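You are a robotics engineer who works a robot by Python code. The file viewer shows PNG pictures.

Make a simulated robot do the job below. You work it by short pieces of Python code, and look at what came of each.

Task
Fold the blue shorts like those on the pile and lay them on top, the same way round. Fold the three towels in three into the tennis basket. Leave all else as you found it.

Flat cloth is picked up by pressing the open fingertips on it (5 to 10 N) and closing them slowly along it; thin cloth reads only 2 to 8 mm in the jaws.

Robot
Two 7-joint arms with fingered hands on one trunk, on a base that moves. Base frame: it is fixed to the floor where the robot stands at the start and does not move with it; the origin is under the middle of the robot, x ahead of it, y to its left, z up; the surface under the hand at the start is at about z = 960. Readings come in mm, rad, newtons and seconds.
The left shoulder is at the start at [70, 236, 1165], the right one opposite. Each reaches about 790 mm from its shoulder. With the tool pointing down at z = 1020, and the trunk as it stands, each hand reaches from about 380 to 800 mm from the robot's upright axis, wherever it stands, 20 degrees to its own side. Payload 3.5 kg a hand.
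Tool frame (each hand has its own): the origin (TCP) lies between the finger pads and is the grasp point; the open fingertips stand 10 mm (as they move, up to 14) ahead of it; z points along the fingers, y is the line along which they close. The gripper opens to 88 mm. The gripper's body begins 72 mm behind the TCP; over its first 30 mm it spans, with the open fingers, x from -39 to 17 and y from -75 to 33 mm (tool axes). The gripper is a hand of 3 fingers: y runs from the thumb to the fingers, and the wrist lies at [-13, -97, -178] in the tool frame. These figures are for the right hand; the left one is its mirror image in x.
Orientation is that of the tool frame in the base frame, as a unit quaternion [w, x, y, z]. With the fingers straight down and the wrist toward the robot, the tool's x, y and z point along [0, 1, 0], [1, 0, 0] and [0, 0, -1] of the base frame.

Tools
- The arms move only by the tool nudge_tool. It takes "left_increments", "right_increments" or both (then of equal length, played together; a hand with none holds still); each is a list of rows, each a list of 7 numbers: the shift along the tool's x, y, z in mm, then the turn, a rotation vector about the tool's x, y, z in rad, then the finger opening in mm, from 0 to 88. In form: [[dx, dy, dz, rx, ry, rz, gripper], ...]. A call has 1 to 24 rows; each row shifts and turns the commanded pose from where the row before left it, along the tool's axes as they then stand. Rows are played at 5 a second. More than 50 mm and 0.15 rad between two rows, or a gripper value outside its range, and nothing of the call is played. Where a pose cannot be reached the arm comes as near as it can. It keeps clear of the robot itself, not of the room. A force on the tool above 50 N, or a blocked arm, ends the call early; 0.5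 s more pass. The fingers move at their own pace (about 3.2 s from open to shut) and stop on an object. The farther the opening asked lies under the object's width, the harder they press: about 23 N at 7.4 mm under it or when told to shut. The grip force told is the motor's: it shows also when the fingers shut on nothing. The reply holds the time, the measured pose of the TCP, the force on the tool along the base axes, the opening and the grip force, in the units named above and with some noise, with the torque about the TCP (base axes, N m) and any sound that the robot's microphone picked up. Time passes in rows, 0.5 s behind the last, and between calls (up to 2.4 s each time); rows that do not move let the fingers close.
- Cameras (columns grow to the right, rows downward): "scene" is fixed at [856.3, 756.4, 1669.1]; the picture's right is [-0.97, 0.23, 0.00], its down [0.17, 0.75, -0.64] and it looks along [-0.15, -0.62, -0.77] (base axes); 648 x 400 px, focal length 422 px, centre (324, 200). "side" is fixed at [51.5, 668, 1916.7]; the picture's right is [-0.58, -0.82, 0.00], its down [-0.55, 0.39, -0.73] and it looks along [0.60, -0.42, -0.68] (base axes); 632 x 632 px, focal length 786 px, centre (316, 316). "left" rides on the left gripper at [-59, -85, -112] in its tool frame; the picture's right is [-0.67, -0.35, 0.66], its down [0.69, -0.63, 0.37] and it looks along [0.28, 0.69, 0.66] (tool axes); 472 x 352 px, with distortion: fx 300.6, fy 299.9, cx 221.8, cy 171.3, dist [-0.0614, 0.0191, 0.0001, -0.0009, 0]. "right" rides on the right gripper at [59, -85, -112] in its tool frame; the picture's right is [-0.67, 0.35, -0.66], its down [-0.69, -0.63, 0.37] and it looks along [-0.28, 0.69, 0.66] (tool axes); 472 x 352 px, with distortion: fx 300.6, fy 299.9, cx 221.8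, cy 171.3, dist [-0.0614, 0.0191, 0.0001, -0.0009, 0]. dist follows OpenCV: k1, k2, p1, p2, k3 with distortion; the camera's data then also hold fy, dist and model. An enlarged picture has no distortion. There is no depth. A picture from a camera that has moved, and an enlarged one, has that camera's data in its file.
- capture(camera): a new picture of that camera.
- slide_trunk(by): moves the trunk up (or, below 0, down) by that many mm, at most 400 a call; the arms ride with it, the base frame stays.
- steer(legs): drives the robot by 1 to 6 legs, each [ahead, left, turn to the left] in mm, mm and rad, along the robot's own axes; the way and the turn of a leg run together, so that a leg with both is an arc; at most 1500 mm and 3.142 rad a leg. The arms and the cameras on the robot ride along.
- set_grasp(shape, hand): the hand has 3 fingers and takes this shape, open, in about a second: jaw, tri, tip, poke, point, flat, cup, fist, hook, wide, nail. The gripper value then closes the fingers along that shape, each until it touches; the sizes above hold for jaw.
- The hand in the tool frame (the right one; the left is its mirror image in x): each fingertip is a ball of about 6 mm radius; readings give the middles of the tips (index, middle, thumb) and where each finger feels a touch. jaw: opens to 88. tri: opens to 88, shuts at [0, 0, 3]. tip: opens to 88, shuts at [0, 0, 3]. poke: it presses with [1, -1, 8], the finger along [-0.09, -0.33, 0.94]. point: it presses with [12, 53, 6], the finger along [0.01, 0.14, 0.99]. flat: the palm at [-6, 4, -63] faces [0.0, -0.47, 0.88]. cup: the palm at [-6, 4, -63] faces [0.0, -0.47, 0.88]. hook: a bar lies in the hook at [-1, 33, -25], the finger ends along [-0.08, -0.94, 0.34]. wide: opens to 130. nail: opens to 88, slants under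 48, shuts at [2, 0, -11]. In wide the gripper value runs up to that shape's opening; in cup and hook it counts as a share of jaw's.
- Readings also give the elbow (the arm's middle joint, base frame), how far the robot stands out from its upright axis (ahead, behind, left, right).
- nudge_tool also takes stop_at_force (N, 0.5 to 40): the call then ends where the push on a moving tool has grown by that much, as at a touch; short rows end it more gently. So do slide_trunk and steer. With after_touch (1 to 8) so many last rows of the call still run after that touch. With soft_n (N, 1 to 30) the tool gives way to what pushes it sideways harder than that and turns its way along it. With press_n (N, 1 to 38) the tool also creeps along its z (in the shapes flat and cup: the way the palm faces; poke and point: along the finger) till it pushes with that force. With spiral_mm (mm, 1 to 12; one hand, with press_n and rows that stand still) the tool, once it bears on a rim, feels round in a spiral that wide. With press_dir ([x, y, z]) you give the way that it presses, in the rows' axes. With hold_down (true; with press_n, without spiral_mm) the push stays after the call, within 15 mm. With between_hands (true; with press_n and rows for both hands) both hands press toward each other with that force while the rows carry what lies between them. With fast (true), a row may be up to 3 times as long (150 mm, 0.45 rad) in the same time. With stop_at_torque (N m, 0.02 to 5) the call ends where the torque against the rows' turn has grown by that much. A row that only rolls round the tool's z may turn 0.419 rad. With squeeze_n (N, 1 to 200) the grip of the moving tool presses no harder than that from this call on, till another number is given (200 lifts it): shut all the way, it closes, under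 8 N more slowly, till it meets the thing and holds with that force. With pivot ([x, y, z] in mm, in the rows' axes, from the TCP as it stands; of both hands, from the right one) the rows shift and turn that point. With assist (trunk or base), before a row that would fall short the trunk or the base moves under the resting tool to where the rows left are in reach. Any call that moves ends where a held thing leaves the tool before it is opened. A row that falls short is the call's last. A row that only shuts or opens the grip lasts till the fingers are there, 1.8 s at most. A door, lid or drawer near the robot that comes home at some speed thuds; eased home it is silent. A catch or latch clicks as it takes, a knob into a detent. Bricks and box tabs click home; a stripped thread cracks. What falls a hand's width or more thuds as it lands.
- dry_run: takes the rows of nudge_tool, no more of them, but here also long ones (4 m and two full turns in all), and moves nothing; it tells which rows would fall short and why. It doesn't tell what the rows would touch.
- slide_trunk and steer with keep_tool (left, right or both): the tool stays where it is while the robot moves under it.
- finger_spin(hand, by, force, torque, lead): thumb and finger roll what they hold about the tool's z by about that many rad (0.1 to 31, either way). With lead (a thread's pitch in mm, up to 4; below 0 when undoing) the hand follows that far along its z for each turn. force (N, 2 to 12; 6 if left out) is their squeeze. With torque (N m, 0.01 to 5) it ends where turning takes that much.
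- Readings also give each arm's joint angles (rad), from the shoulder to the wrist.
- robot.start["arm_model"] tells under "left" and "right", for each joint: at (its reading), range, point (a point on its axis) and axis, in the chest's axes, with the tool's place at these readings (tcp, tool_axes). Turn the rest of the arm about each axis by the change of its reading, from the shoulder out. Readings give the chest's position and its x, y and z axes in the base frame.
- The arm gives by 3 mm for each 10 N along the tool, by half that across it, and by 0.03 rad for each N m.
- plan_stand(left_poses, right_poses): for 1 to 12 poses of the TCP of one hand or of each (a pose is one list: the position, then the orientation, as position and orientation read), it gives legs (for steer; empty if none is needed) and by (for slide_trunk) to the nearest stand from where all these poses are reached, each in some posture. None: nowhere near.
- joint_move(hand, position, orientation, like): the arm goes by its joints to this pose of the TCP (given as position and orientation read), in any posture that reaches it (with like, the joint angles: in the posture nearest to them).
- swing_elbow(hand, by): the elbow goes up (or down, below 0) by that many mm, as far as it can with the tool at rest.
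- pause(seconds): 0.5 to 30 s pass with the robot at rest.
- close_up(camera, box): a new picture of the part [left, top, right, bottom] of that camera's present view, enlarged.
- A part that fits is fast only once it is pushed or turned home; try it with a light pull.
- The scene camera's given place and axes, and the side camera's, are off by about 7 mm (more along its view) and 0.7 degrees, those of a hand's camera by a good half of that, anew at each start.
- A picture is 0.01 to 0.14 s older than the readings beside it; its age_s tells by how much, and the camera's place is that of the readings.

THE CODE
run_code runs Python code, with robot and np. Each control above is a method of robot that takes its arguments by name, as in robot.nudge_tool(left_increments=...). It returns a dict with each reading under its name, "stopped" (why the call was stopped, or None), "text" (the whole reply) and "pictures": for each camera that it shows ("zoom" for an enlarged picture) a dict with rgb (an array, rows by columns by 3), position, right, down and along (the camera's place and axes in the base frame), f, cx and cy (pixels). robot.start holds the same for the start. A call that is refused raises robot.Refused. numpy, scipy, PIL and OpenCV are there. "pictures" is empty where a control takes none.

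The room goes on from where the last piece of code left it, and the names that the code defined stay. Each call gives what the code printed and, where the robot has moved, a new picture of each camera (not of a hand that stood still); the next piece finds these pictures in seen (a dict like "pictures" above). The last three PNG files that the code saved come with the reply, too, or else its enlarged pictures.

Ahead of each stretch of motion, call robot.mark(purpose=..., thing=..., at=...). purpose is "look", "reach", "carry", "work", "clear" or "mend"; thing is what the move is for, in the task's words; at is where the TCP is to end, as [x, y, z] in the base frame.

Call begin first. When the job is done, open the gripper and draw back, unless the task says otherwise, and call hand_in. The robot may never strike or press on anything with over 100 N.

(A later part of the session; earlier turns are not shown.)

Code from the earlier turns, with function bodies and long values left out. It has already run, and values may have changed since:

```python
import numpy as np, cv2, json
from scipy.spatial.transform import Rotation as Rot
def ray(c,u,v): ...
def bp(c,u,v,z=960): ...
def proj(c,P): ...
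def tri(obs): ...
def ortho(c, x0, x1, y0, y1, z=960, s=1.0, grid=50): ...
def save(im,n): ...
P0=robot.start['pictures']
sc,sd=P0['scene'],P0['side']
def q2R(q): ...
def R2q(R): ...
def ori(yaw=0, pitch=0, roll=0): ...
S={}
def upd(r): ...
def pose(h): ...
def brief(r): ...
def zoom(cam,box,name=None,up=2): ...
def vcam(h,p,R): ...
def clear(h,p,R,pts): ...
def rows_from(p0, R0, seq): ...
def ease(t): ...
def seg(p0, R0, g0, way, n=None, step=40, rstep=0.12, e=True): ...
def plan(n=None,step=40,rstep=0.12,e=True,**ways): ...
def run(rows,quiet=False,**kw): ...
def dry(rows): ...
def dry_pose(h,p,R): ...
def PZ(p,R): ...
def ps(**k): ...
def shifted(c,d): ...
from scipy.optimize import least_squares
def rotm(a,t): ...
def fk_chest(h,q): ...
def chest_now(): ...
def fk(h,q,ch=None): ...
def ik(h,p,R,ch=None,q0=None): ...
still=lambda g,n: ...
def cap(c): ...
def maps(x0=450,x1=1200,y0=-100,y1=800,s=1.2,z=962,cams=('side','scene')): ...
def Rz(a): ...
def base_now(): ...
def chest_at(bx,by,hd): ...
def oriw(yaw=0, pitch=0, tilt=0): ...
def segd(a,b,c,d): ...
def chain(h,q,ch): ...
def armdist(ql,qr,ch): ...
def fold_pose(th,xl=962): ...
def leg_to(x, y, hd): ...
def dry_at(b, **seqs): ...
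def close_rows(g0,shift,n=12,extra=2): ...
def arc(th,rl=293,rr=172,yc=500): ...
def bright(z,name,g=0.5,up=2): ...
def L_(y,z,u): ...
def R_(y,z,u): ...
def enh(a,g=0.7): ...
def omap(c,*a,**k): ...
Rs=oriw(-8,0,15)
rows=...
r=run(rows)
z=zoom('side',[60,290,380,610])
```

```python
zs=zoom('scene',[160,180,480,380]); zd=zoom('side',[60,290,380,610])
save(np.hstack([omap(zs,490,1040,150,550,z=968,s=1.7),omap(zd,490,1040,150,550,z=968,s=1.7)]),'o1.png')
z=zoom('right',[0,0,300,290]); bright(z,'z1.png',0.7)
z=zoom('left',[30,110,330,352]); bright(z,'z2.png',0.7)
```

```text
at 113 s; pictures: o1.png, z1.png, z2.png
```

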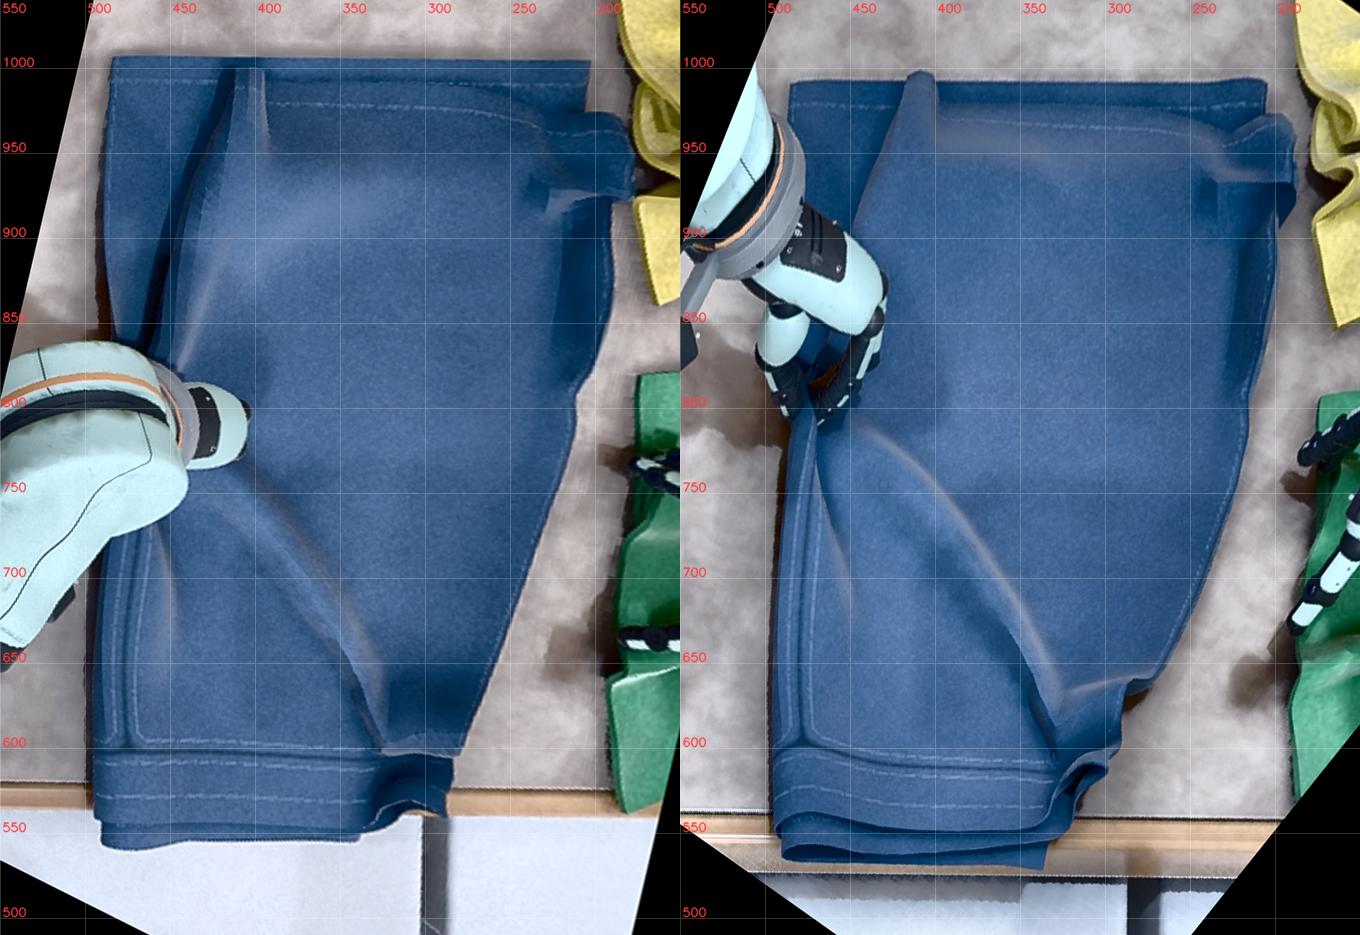

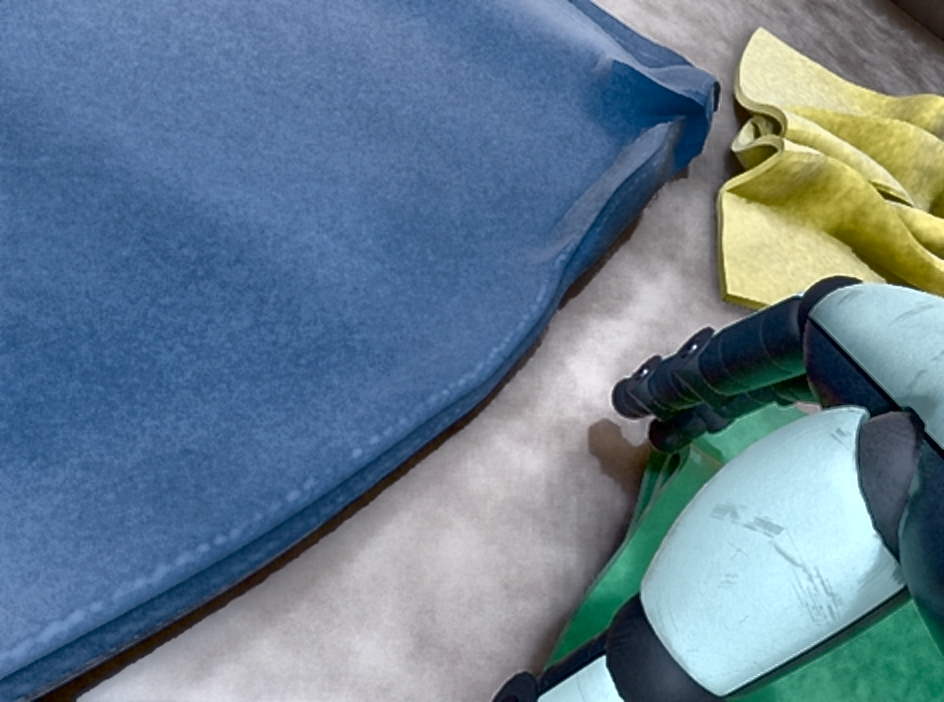

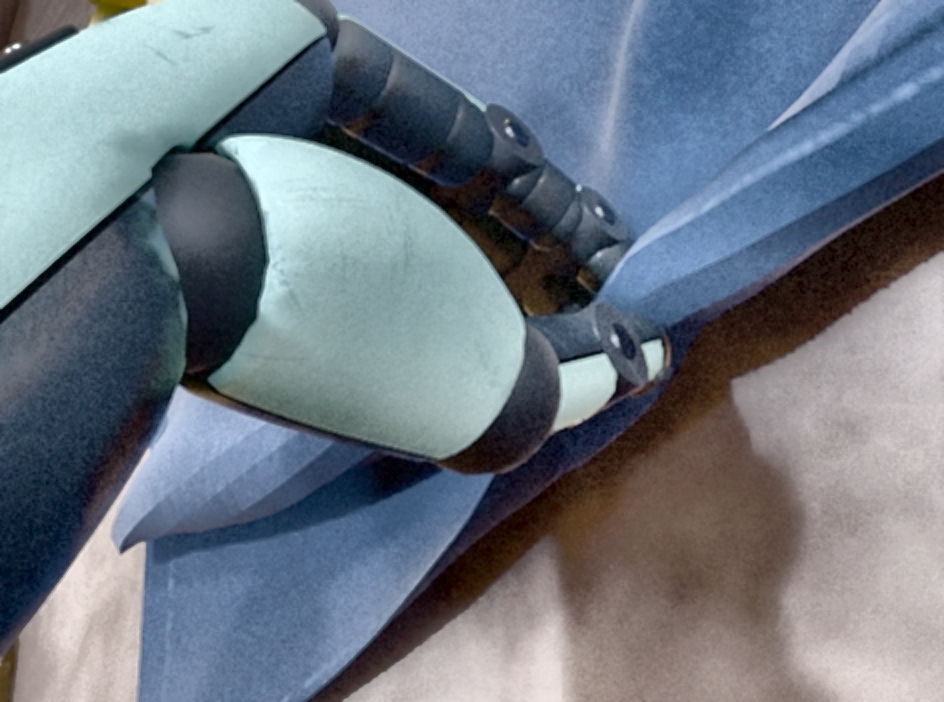

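```python
zs=zoom('scene',[380,205,480,330]); bright(zs,'z1.png',0.7)
zd=zoom('side',[190,470,330,610]); bright(zd,'z2.png',0.8)
for v in (0,15,30):
    o,d=ray(P0['side'],0 if v==30 else (75 if v==15 else 150),v+2); print([ (o+d*(x-o[0])/d[0]).round() for x in (1000,1100,1200,1350)])
```

```text
[array([1000.,  257., 1530.]), array([1100.,  214., 1489.]), array([1200.,  170., 1449.]), array([1350.,  105., 1387.])]
[array([1000.,  357., 1534.]), array([1100.,  325., 1494.]), array([1200.,  292., 1453.]), array([1350.,  243., 1393.])]
[array([1000.,  449., 1538.]), array([1100.,  426., 1498.]), array([1200.,  403., 1458.]), array([1350.,  369., 1398.])]
at 115 s; pictures: z1.png, z2.png
```

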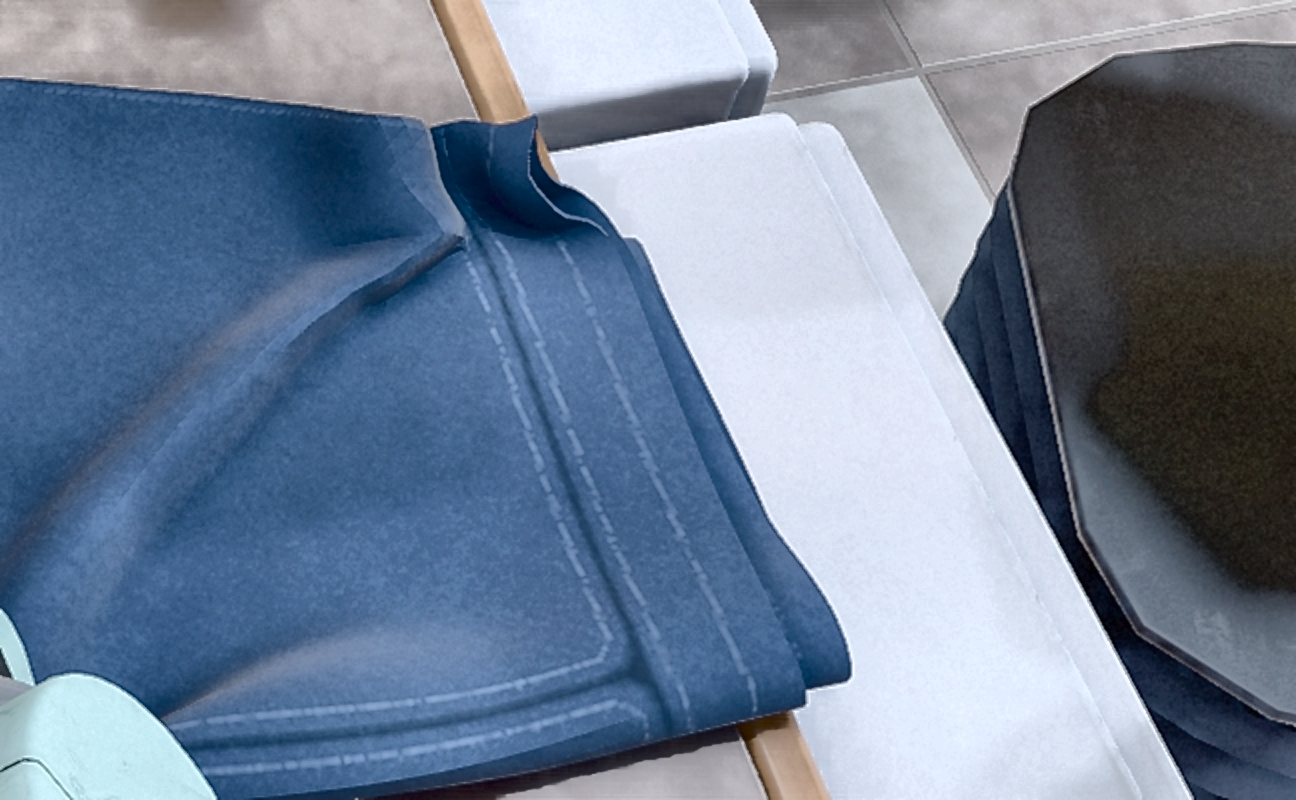

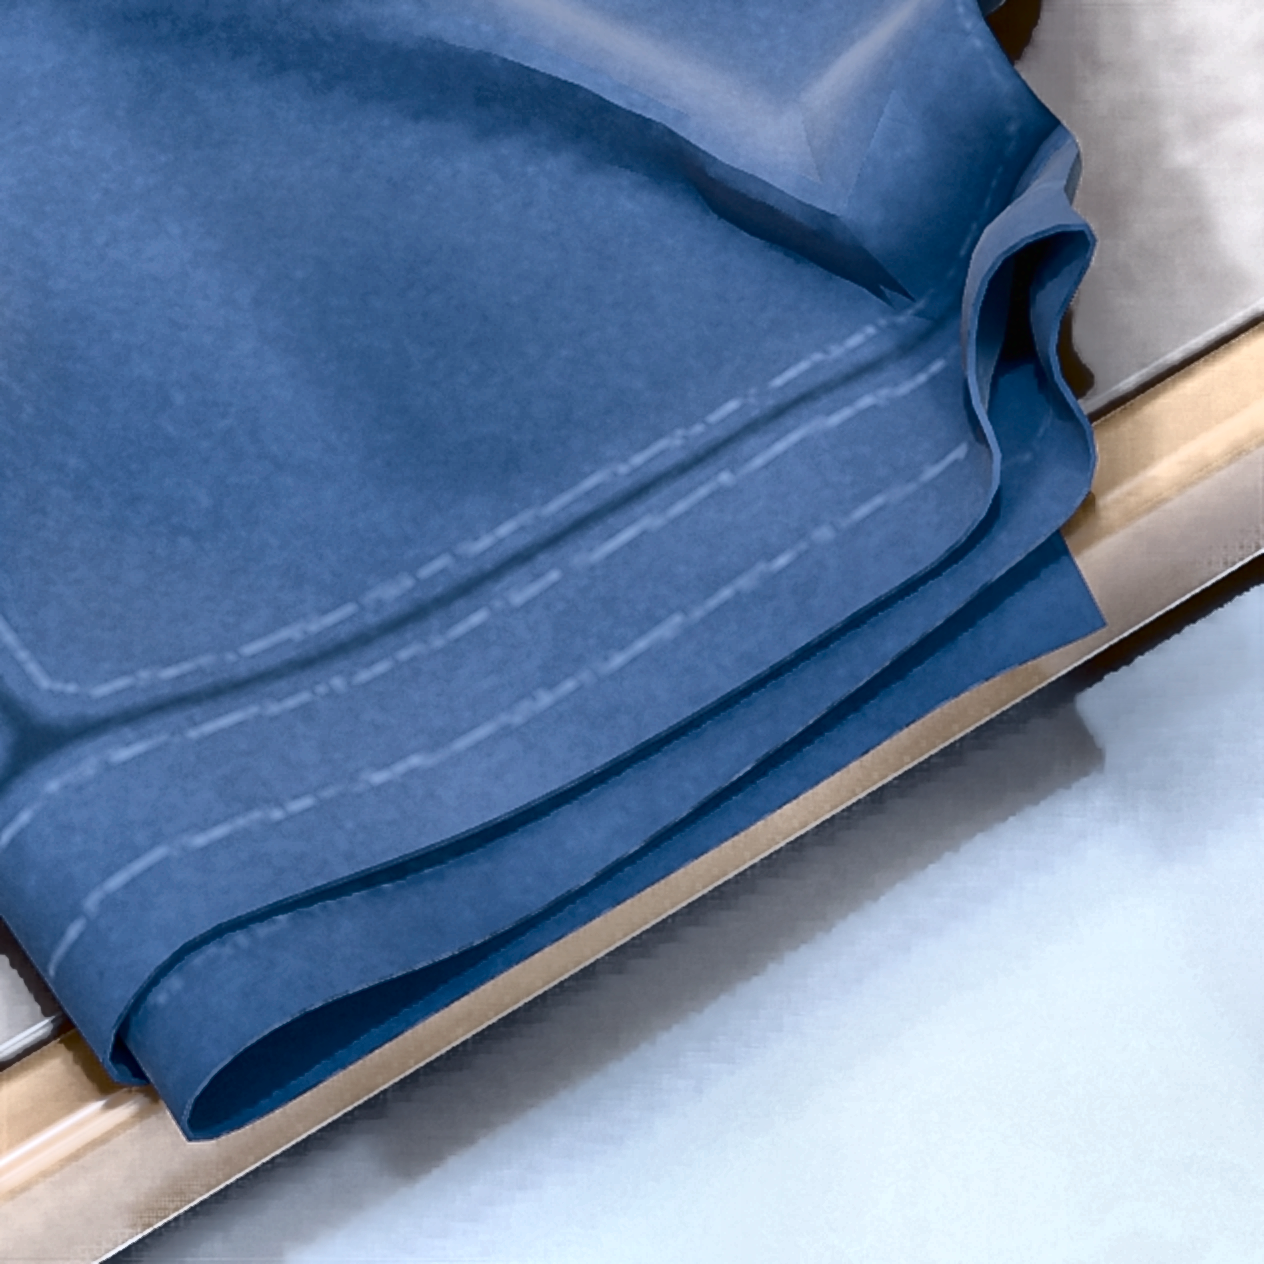

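```python
def tips(h):
    p,R=pose(h); return p+np.array(S[h+'_fingertips'])@R.T
def crop_overlay(c,pts,half,up):
    uv=proj(c,pts); m=uv.mean(0); x0,y0=int(m[0]-half),int(m[1]-half)
    a=cv2.getRectSubPix(c['rgb'],(2*half,2*half),(x0+half-0.5,y0+half-0.5)); a=cv2.resize(a,None,fx=up,fy=up,interpolation=cv2.INTER_CUBIC)
    for (u,v),P in zip(uv,pts):
        rad=6*c['f']/((P-c['position'])@c['along'])*up
        cv2.circle(a,(int((u-x0+.5)*up),int((v-y0+.5)*up)),int(rad),(255,40,40),1,cv2.LINE_AA)
    return a
def zoom_at(cam,P,half):
    u,v=proj(P0[cam],np.array(P,float)); H,W=P0[cam]['rgb'].shape[:2]; hx=half*W/H
    u=np.clip(u,hx,W-hx); v=np.clip(v,half,H-half)
    return zoom(cam,[float(u-hx),float(v-half),float(u+hx),float(v+half)])
ca=zoom_at('scene',tips('right').mean(0),34); cb=zoom_at('side',tips('right').mean(0),53); cc=zoom_at('side',tips('left').mean(0),53)
save(np.hstack([crop_overlay(ca,tips('right'),200,1.5),crop_overlay(cb,tips('right'),200,1.5),crop_overlay(cc,tips('left'),200,1.5)]),'z1.png')
print(proj(ca,tips('right')),proj(cb,tips('right')),proj(cc,tips('left')),ca['f'],cb['f'])
hr=zoom('right',[120,120,320,352]); save(crop_overlay(hr,tips('right'),170,3),'z2.png'); print(hr['f'])
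```

```text
[[235.77187961 218.62060449]
 [232.56040637 201.4009095 ]
 [503.887691   180.56977796]] [[240.89240985 243.5581409 ]
 [282.40138736 239.59399845]
 [431.50600444 473.79251804]] [[342.42363599 327.33486678]
 [318.56628673 293.21657713]
 [286.29673204 327.58599702]] 2484.2 4685.8
443.4
at 118 s; pictures: z1.png, z2.png
```

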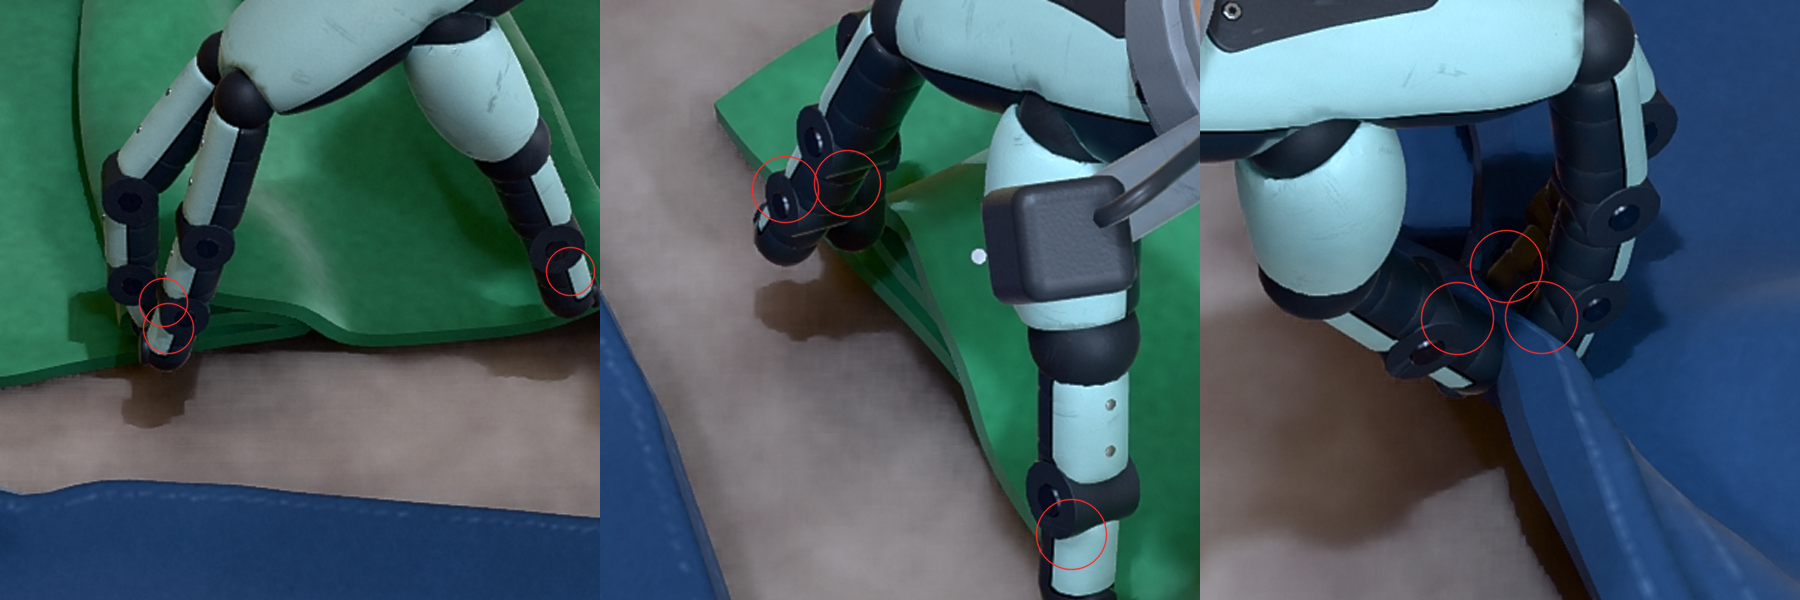

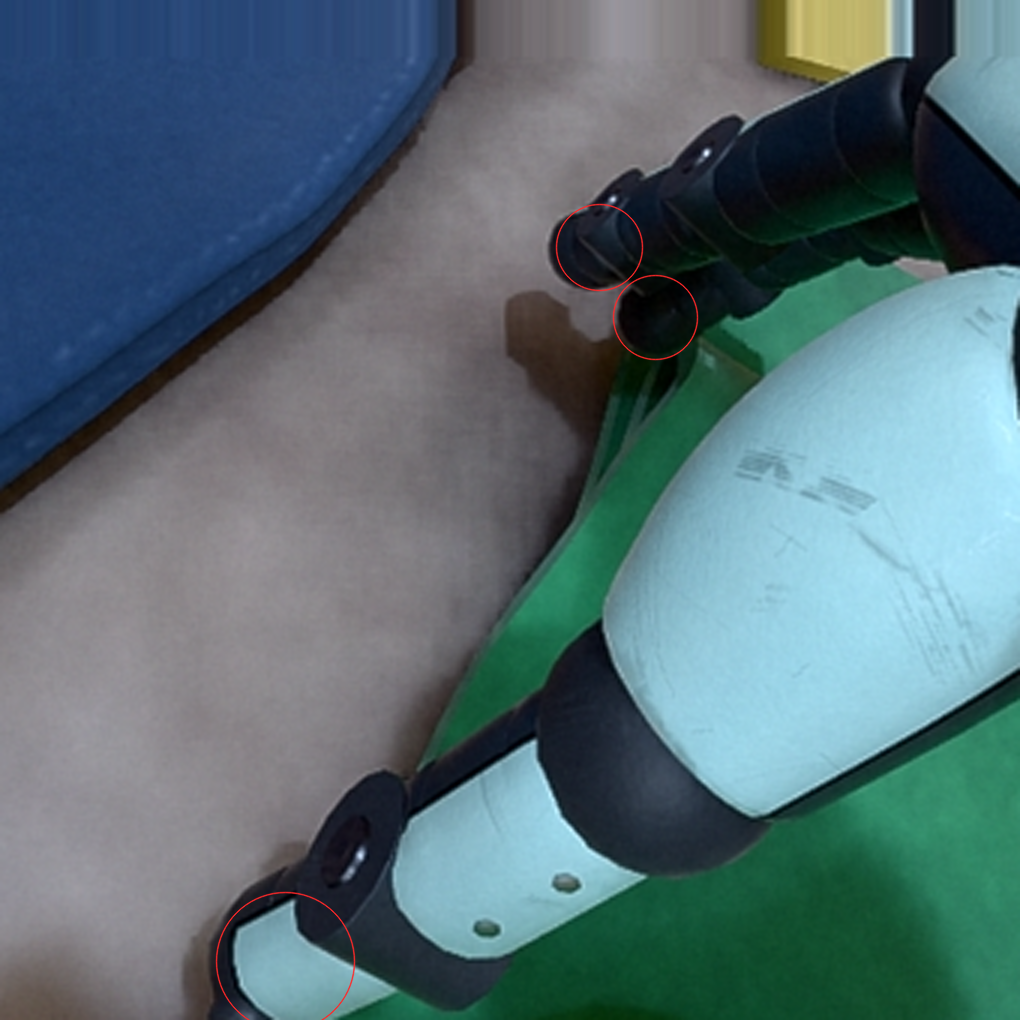

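```python
COR={'scene':np.zeros(6),'side':np.zeros(6)}
def cal(c,cor=None):
    for k in('scene','side'):
        if np.allclose(c['position'],P0[k]['position'],atol=0.5):
            x=(cor or COR)[k]; R=Rot.from_rotvec(x[3:]).as_matrix(); c=dict(c)
            c.update(position=c['position']+x[:3],right=R@c['right'],down=R@c['down'],along=R@c['along']); break
    return c
tr,tl_=tips('right'),tips('left')
abs_obs=[(ca,tr[0],proj(ca,tr[0])+[-3.3,13.3]),(ca,tr[2],proj(ca,tr[2])+[-1,14]),(cb,tr[0],proj(cb,tr[0])+[-1.3,29]),(cb,tr[1],proj(cb,tr[1])+[2,25]),(cc,tl_[2],proj(cc,tl_[2])+[8,30])]
pl_obs=[((444/2,282/2),(730/2,564/2),963),((500/2,427/2),(541/2,696/2),962),((274/2,460/2),(415/2,552/2),962),((528/2,265/2),(812/2,625/2),963),((557/2,409/2),(590/2,736/2),962),((710/2,248/2),(980/2,790/2),962),((779/2,477/2),(587/2,980/2),965),((279/2,749/2),(121/2,694/2),962),((516/2,740/2),(170/2,853/2),962)]
def res(x):
    cor={'scene':x[:6],'side':x[6:]}; o=[]
    for c,P,uv in abs_obs:
        o+=list((proj(cal(c,cor),P)-uv)/c['f']*np.linalg.norm(P-c['position'])/0.8)
    for a,b,z in pl_obs:
        o+=list((bp(cal(sc,cor),a[0]-.25,a[1]-.25,z)-bp(cal(sd,cor),b[0]-.25,b[1]-.25,z))[:2]/1.8)
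    o+=list(x[[0,1,2,6,7,8]]/6)+list(x[[3,4,5,9,10,11]]/0.008)
    return np.array(o)
s=least_squares(res,np.zeros(12),x_scale=[5,5,5,.01,.01,.01]*2); COR['scene']=s.x[:6];COR['side']=s.x[6:]
print(s.x.round(4),res(s.x).round(1))
_zoom0=zoom;_cap0=cap
def zoom(cam,box,name=None,up=2): return cal(_zoom0(cam,box,name,up))
def cap(c): return cal(_cap0(c))
zs=cal(zs);zd=cal(zd)
for n,a,b in [('top corner',(535,117),(1092,235)),('top S',(535,190),(970,330)),('bottom corner',(637,240),(1104,625)),('inner loop',(848,680),(195,1138)),('outer loop',(803,705),(115,1075)),('seam',(635,680),(20,750)),('cone',(462,243),(845,218)),('band side',(433,128),(1060,128))]:
    P,e=tri([(zs,a[0]/2,a[1]/2),(zd,b[0]/2,b[1]/2)]); print(n,P.round(),np.round(e,1))
print('bottom corner',bp(zd,552,312,960),bp(zd,552,312,950),'counter edge',bp(zd,600,180,959),bp(zd,600,207,957))
```

```text
[-2.9718e+00 -3.6310e-01  5.8132e+00  4.0000e-04 -9.0000e-04  3.5000e-03
  1.4683e+00  2.8261e+00  8.0079e+00 -8.0000e-04 -1.2000e-03 -4.3000e-03] [ 1.4 -1.1 -0.1 -1.1 -0.  -1.  -1.2  0.3 -0.8 -0.1 -1.5 -0.4 -0.5  0.7
 -0.5  0.2  1.1 -0.7 -0.1 -1.2 -0.3  0.  -1.9 -1.  -0.2 -0.1  0.4 -0.5
 -0.5 -0.1  1.   0.2  0.5  1.3  0.  -0.1  0.4 -0.1 -0.2 -0.5]
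top corner [ 572.  309. 1005.] [0.6 0.6]
top S [576. 328. 992.] [1.7 1.7]
bottom corner [538. 331. 959.] [0. 0.]
inner loop [541. 488. 969.] [0. 0.]
outer loop [556. 493. 969.] [0.2 0.2]
seam [603. 481. 982.] [0.6 0.6]
cone [604. 335. 989.] [2.3 2.3]
band side [598. 296. 991.] [0.4 0.4]
bottom corner [537.81634393 331.00508239 960.        ] [542.84219716 327.48255511 950.        ] counter edge [568.00701372 290.95034927 959.        ] [561.0337155  295.98493996 957.        ]
at 118 s; pictures: none, as the robot has not moved
```

```python
r=brief(robot.slide_trunk(by=115,keep_tool='both'))
rows=plan(left=[([791,496,979],ori(-84,22),0)],n=4)
d=dry(rows)
if 'every row' in d['text']:
    r=run(rows)
    if S['left_elbow'][2]>1060:
        r=run({'left_increments':still(34,1)})
    print(S['left_joint angles'],S['right_joint angles'])
```

```text
t 122.8 stopped: None
  left [791.4, 482.2, 988.7] y [ 0.07 -1.   -0.  ] z [-0.  0. -1.] F [0.3, 0.1, -0.3] w 2.8 gf 23.3 elbow [521.0, 677.0, 1169.0]
  right [718.5, 186.2, 989.3] y [ 0.99 -0.13 -0.04] z [-0.    0.26 -0.97] F [-0.3, -0.5, 2.1] w 81.7 gf 0.1 elbow [376.0, -15.0, 1188.0]
  base [103.0, 359.4, -0.298] chest [119.2, 354.1, 1141.2] trunk [-220.0, 235.0]
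   stops so far : 2
every row is in reach
left fingertips at the last pose, as now bent (base frame): [[787.0, 488.0, 980.0], [800.0, 489.0, 980.0], [791.0, 500.0, 978.0]]
t 124.3 stopped: None
  left [790.8, 496.0, 979.6] y [ 0.1  -0.92  0.38] z [ 0.04 -0.38 -0.93] F [1.5, 1.0, 0.7] w 1.8 gf 23.4 elbow [501.0, 711.0, 1103.0]
  right [718.2, 186.3, 990.3] y [ 0.99 -0.13 -0.03] z [ 0.    0.26 -0.97] F [-0.7, -0.7, 1.8] w 81.7 gf 0.0 elbow [375.0, -15.0, 1189.0]
  base [103.0, 359.3, -0.298] chest [118.5, 354.6, 1142.8] trunk [-220.0, 235.0]
   left joints allow a turn about the tool's z of : [0.349, -1.047]
   stops so far : 2
t 125.6 stopped: None
  left [790.7, 496.2, 980.0] y [ 0.1  -0.92  0.38] z [ 0.04 -0.38 -0.93] F [1.7, 1.6, 0.6] w 35.2 gf 0.0 elbow [501.0, 711.0, 1104.0]
  right [718.1, 186.3, 990.4] y [ 0.99 -0.13 -0.03] z [ 0.    0.26 -0.97] F [-0.7, -0.7, 1.9] w 81.7 gf 0.1 elbow [375.0, -15.0, 1189.0]
  base [103.0, 359.4, -0.298] chest [118.4, 354.7, 1142.8] trunk [-220.0, 235.0]
   left_mean force : [1.86, 1.43, 0.65]
   right_mean force : [-0.71, -0.72, 1.82]
   left joints allow a turn about the tool's z of : [0.349, -1.047]
   stops so far : 2
[1.126, 1.112, -0.738, 0.93, 2.742, -1.489, -0.878] [1.759, 0.6, -1.442, 1.23, -2.058, 1.056, -2.382]
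at 126 s; pictures: scene, left, side
```

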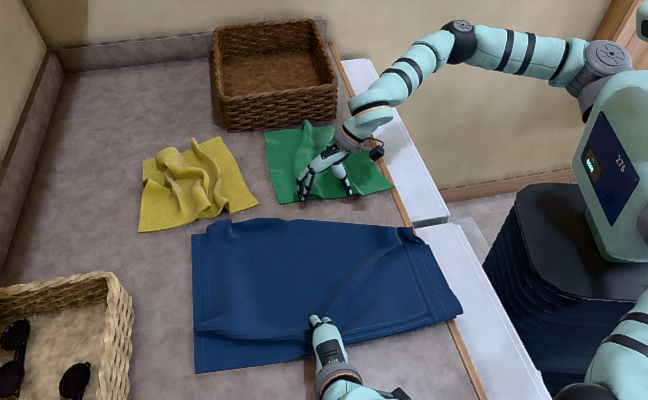

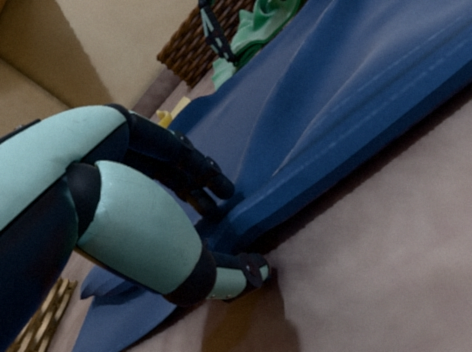

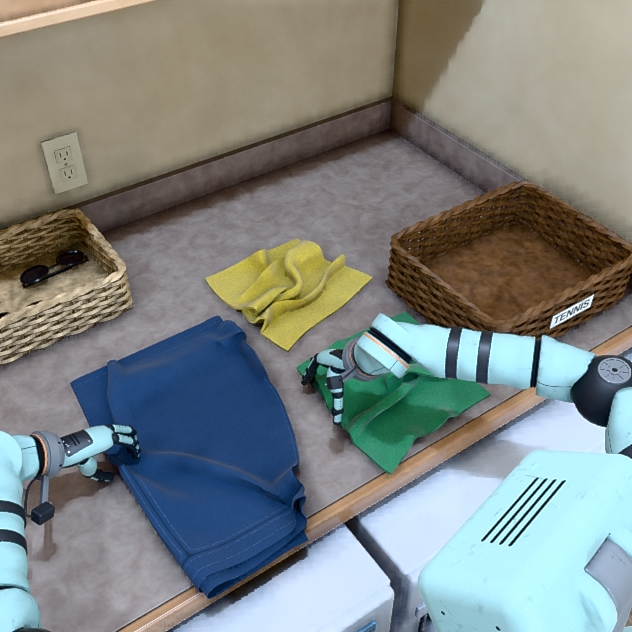

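```python
rows=plan(left=[([785,505,1015],ori(-84,15),45),([690,505,1040],ori(-86,5),58),([590,490,1022],ori(-88,0),62)],
          right=[([705,195,1020],oriw(-5,0,22),75),([630,235,1025],oriw(0,0,40),66),([565,278,988],oriw(0,0,55),60)],step=30)
d=dry(rows)
if 'every row' in d['text']:
    robot.mark(purpose='mend',thing='blue shorts, even up the halves at the waistband',at=[590,490,977])
    r=run(rows)
    z=zoom('right',[0,60,330,352]); bright(z,'z1.png',0.7); zr=z
    zl=zoom('left',[140,60,472,352]); save(omap(zl,520,680,420,560,z=978,s=5,grid=20),'o1.png')
    zs=zoom('scene',[380,195,480,330]); bright(zs,'z2.png',0.7)
```

```text
every row is in reach
left fingertips at the last pose, as now bent (base frame): [[586.0, 466.0, 1018.0], [600.0, 467.0, 1018.0], [589.0, 513.0, 1019.0]]
right fingertips at the last pose, as now bent (base frame): [[613.0, 283.0, 990.0], [614.0, 276.0, 978.0], [515.0, 279.0, 988.0]]
t 130.4 stopped: None
  left [589.1, 489.4, 1021.6] y [ 0.04 -1.    0.  ] z [ 0. -0. -1.] F [0.9, 0.9, 0.0] w 61.0 gf 0.0 elbow [413.0, 809.0, 1178.0]
  right [565.3, 277.8, 988.9] y [ 1.   -0.01 -0.  ] z [ 0.    0.82 -0.57] F [0.4, -1.3, 2.5] w 60.5 gf 0.0 elbow [296.0, -108.0, 1075.0]
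  base [103.0, 359.4, -0.298] chest [117.2, 354.7, 1142.8] trunk [-220.0, 235.0]
   left joints allow a turn about the tool's z of : [0.698, -2.094]
   right joints allow a turn about the tool's z of : [5.585, -0.349]
   stops so far : 2
at 130 s; pictures: scene, right, left, side, z1.png, o1.png, z2.png
```

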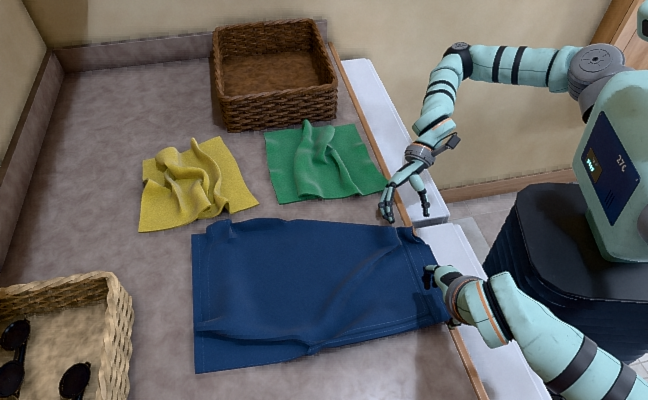

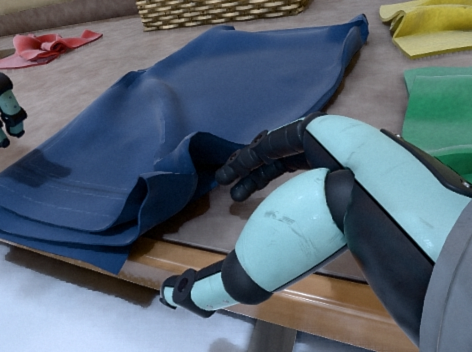

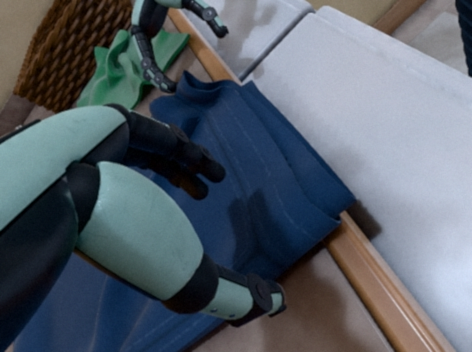

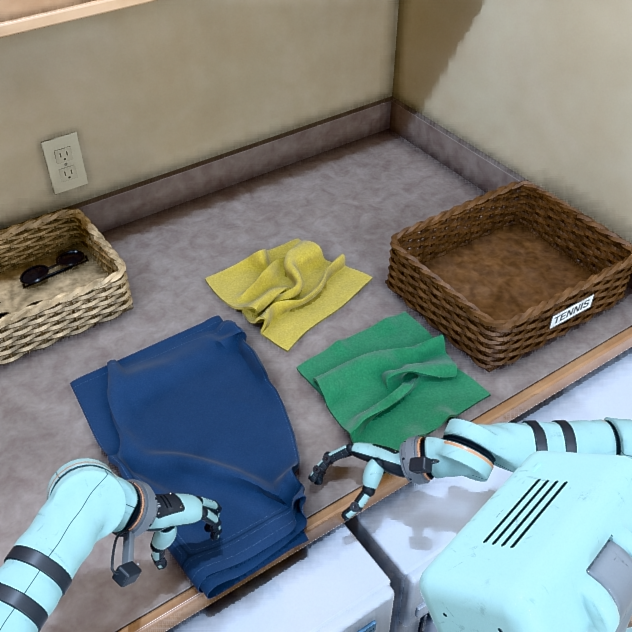

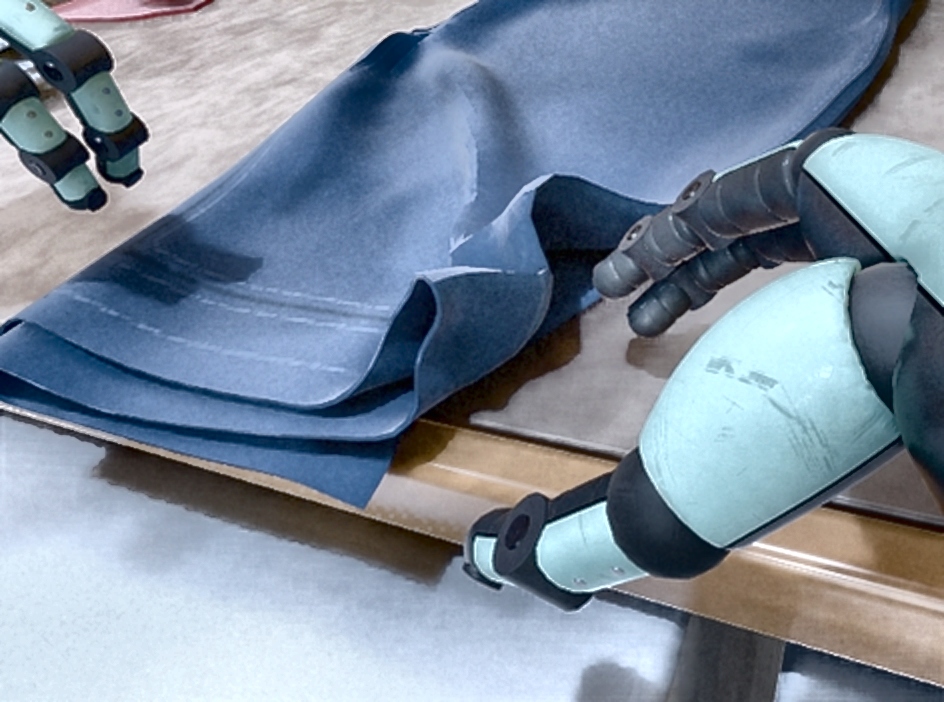

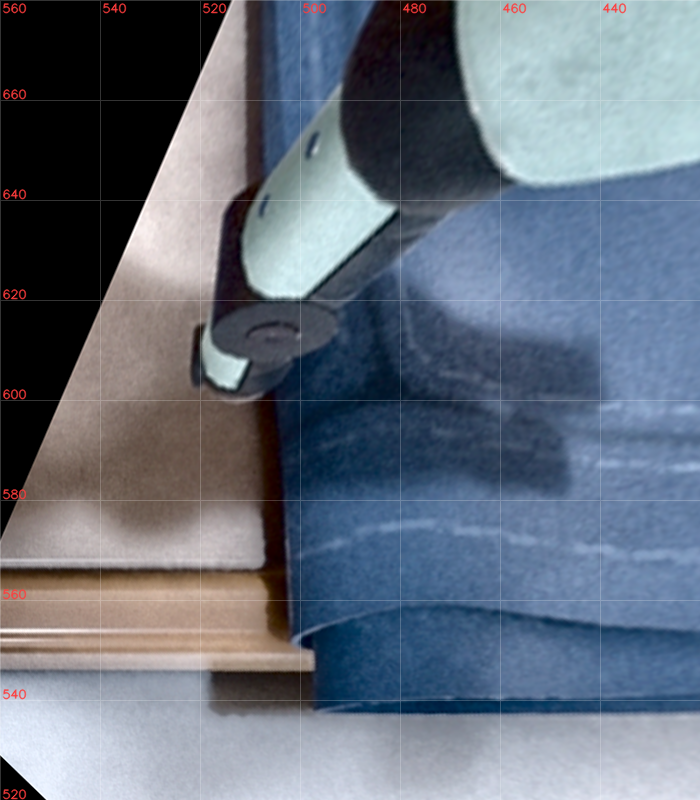

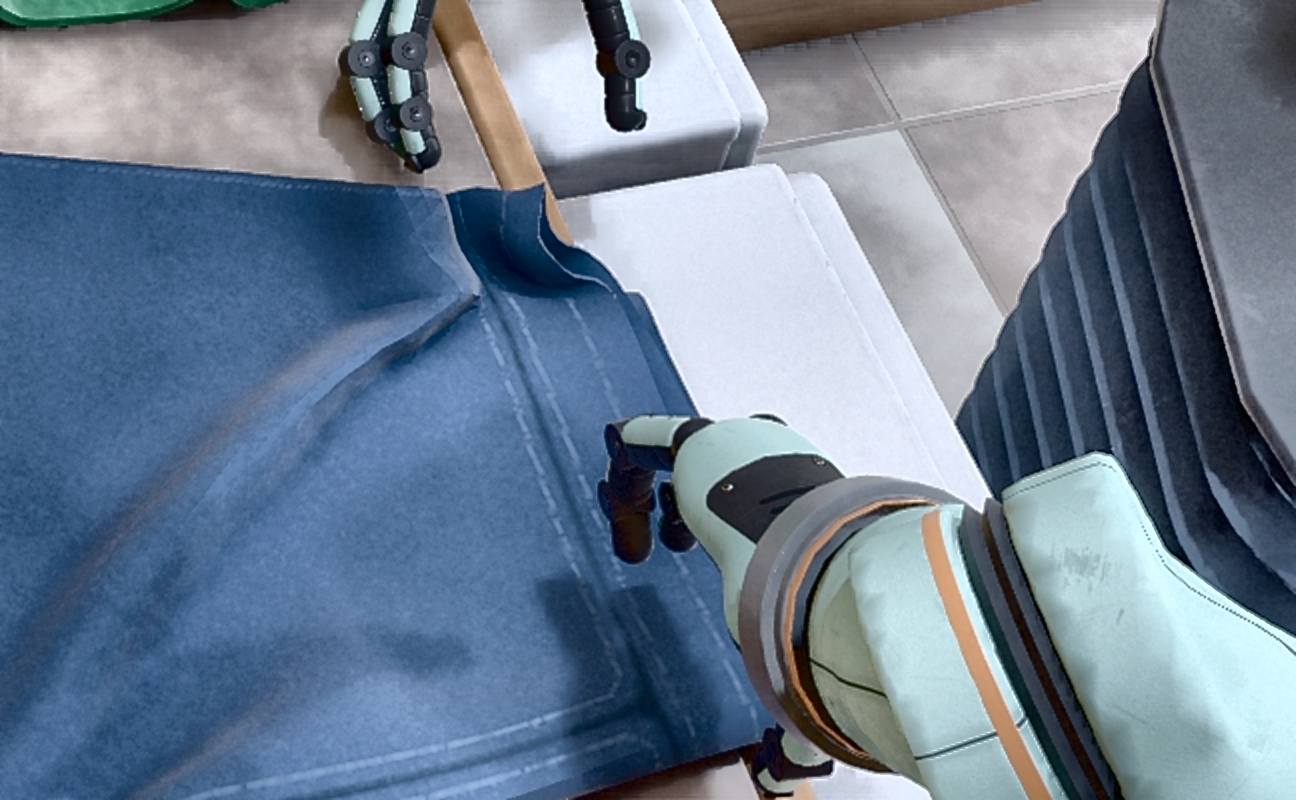

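```python
for n,uv,z in [('edge a',(545,337),962),('edge b',(596,298),962),('corner',(367,507),959),('edge c',(420,420),962)]:
    print(n,bp(zr,uv[0]/2,uv[1]/2,z).round())
for n,a,b in [('arch',(553,175),(440,192)),('corner',(418,277),(545,185)),('band side',(548,272),(452,195))]:
    print(n,tri([(zr,a[0]/2,a[1]/2),(zs,b[0]/2,b[1]/2)]))
print(tips('right').round(),S['right_fingertips'])
```

```text
edge a [604. 312. 962.]
edge b [623. 302. 962.]
corner [542. 334. 959.]
edge c [568. 333. 962.]
arch (array([ 613.3117077 ,  307.05124023, 1009.16327738]), [6.167632750145827, 6.167632750145853])
corner (array([ 575.12111834,  318.27854226, 1009.43253534]), [0.5357650371874789, 0.5357650371874695])
band side (array([600.33184016, 302.09223075, 991.06216005]), [0.7252375568998297, 0.7252375568999172])
[[602. 283. 991.]
 [601. 275. 980.]
 [529. 281. 987.]] [[5.2, 36.8, 3.2], [-8.8, 36.1, 2.5], [0.2, -36.2, 3.5]]
at 130 s; pictures: none, as the robot has not moved
```

```python
Ra=oriw(0,0,55)
rows=plan(left=[([588,484,1000],ori(-88,0),56),([587,483,980],ori(-88,0),56),([587,483,976.5],ori(-88,0),56)],
          right=[([573,290,986],Ra,80),([574,319,985],Ra,80),([574,321,981],Ra,80)],n=8)
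d=dry(rows)
if 'every row' in d['text']:
    r=run(rows)
    p,R=pose('right'); dz=R.T@np.array([0,0,-2.])
    r=run({'right_increments':[[*map(float,dz),0,0,0,80]]*5},stop_at_force=5)
    print(tips('right').round())
    z=zoom('right',[60,90,330,352]); bright(z,'z1.png',0.7)
    z=zoom('left',[130,110,380,340]); bright(z,'z2.png',0.7)
```

```text
every row is in reach
left fingertips at the last pose, as now bent (base frame): [[584.0, 446.0, 973.0], [599.0, 447.0, 973.0], [586.0, 521.0, 974.0]]
right fingertips at the last pose, as now bent (base frame): [[609.0, 327.0, 983.0], [609.0, 319.0, 971.0], [537.0, 324.0, 979.0]]
t 132.5 stopped: None
  left [586.8, 483.3, 976.7] y [ 0.04 -1.    0.  ] z [ 0. -0. -1.] F [0.5, 1.2, 0.7] w 55.0 gf 0.0 elbow [417.0, 809.0, 1157.9]
  right [573.1, 321.2, 980.6] y [ 1.    0.01 -0.  ] z [-0.01  0.82 -0.57] F [0.0, -0.9, 2.5] w 79.1 gf 0.1 elbow [321.0, -76.0, 1060.0]
  base [103.0, 359.4, -0.298] chest [117.1, 354.8, 1142.8] trunk [-220.0, 235.0]
   left joints allow a turn about the tool's z of : [1.047, -2.094]
   right joints allow a turn about the tool's z of : [5.585, -3.665]
   stops so far : 2
t 134.3 stopped: stopped in row 5 (right hand): the force on the tool changed by as much as was asked; the commanded pose now lies on the row's line, as far along as the tool got
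  left [586.9, 482.9, 976.7] y [ 0.03 -1.    0.  ] z [ 0. -0. -1.] F [0.0, 1.9, 0.8] w 55.2 gf 0.0 elbow [418.0, 808.0, 1157.0]
  right [573.1, 320.7, 976.0] y [1.   0.   0.01] z [ 0.    0.82 -0.57] F [-0.9, -0.2, 4.4] w 79.4 gf 0.1 elbow [319.0, -76.0, 1055.0]
  base [103.0, 359.4, -0.298] chest [116.4, 354.8, 1142.8] trunk [-220.0, 234.0]
   right joints allow a turn about the tool's z of : [5.585, -3.665]
   stops so far : 2
   stopped in row 5 (right hand) : the force on the tool changed by as much as was asked; the commanded pose now lies on the row's line, as far along as the tool got
[[619. 326. 979.]
 [620. 319. 968.]
 [526. 321. 973.]]
at 134 s; pictures: scene, right, left, side, z1.png, z2.png
```

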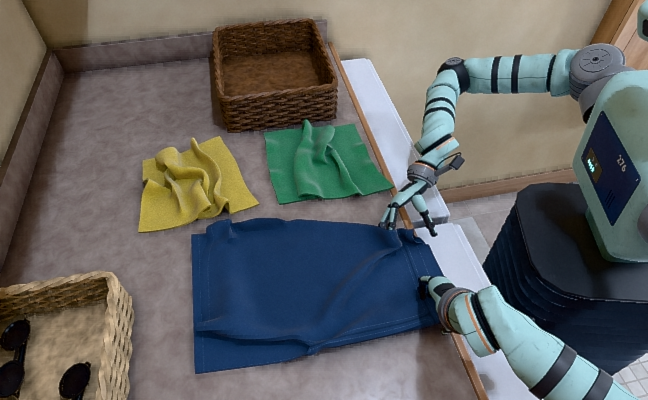

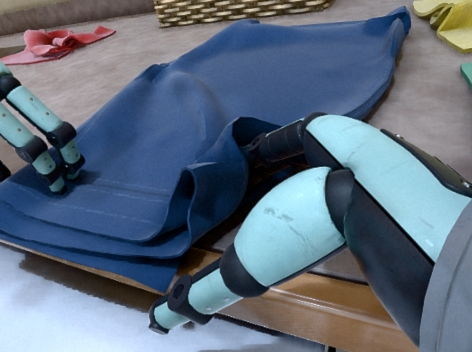

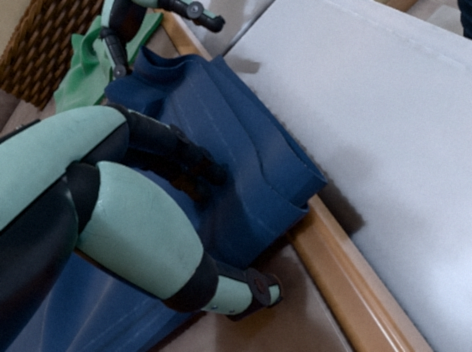

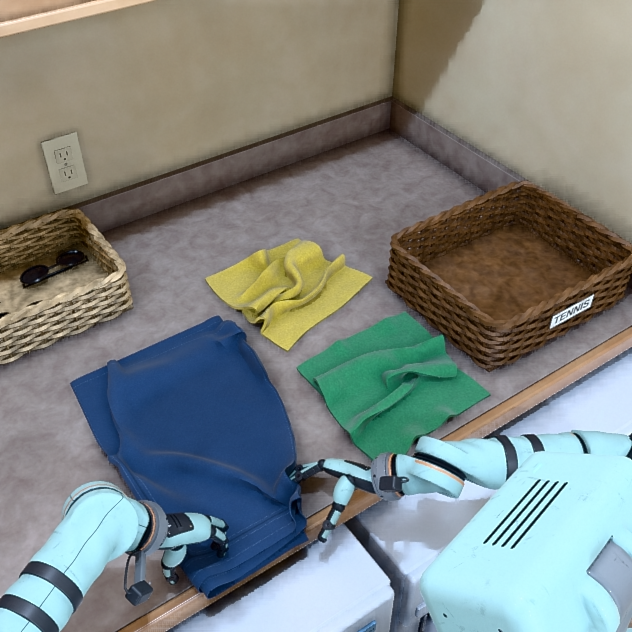

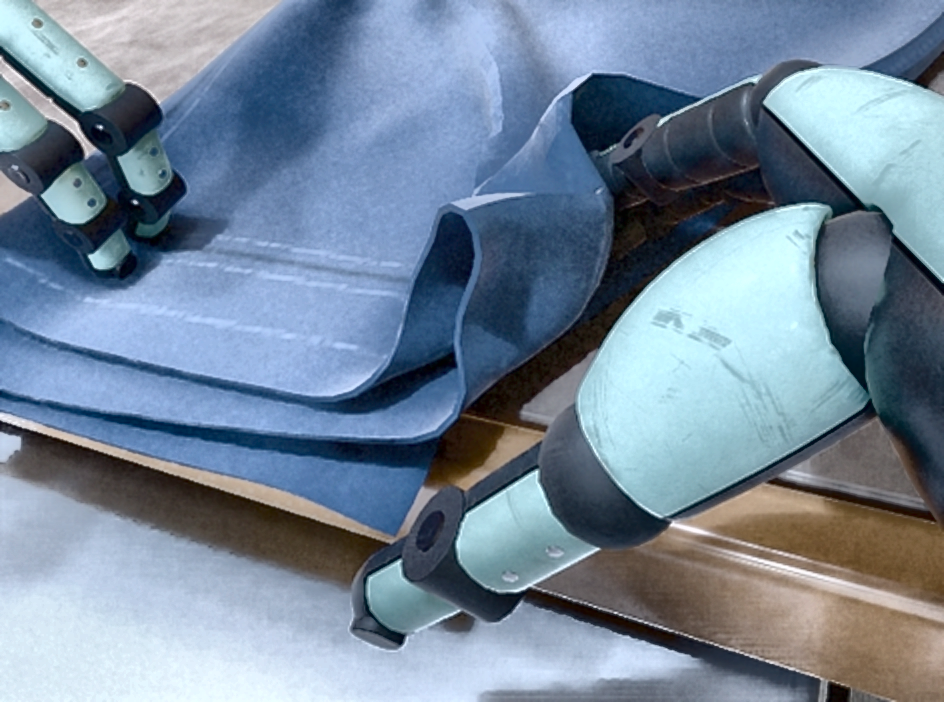

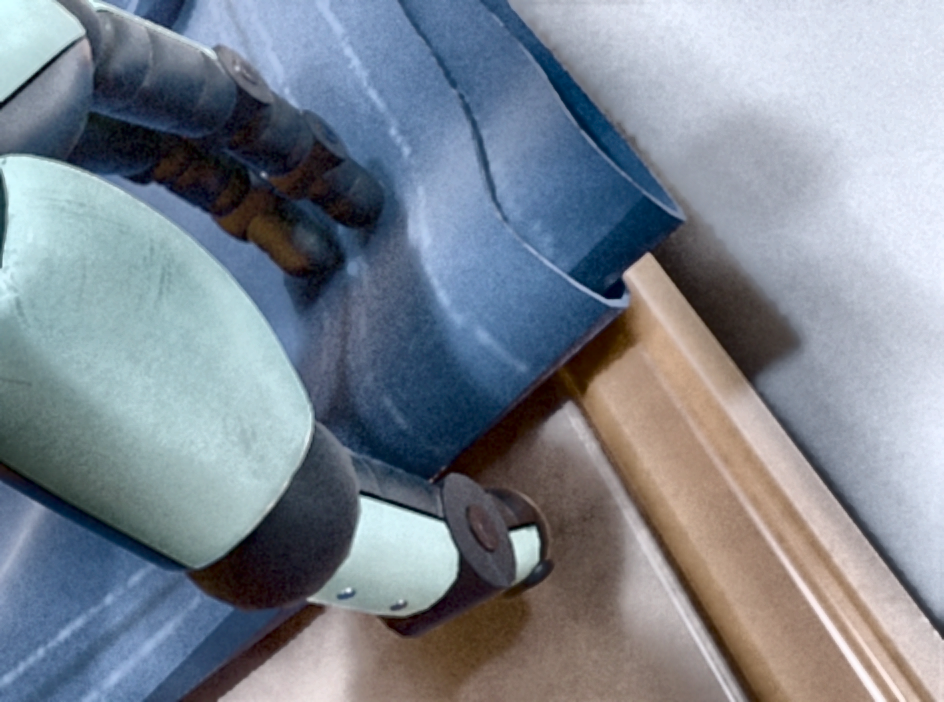

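```python
p,R=pose('right'); dz=R.T@np.array([0,0,-1.5])
L=close_rows(56,-16,n=10)
r=run({'left_increments':L,'right_increments':[[*map(float,dz),0,0,0,80]]+still(80,len(L)-1)})
z=zoom('left',[130,110,380,340]); bright(z,'z2.png',0.7)
z=zoom('side',[150,470,330,610]); bright(z,'z1.png',0.8)
```

```text
t 137.5 stopped: None
  left [585.9, 498.5, 977.5] y [ 0.03 -1.    0.  ] z [ 0. -0. -1.] F [0.9, -1.1, 1.5] w 3.7 gf 22.8 elbow [407.0, 815.0, 1166.0]
  right [572.8, 320.9, 976.3] y [1.   0.01 0.01] z [-0.    0.82 -0.57] F [-0.9, 0.4, 9.2] w 79.8 gf 0.1 elbow [320.0, -75.0, 1056.0]
  base [103.0, 359.3, -0.298] chest [115.6, 354.6, 1142.9] trunk [-220.0, 234.0]
   left_mean force : [0.82, -1.12, 0.97]
   right_mean force : [-1.2, 0.55, 8.89]
   left joints allow a turn about the tool's z of : [0.873, -2.094]
   right joints allow a turn about the tool's z of : [5.585, -3.665]
   stops so far : 2
at 138 s; pictures: scene, left, side, z2.png, z1.png
```

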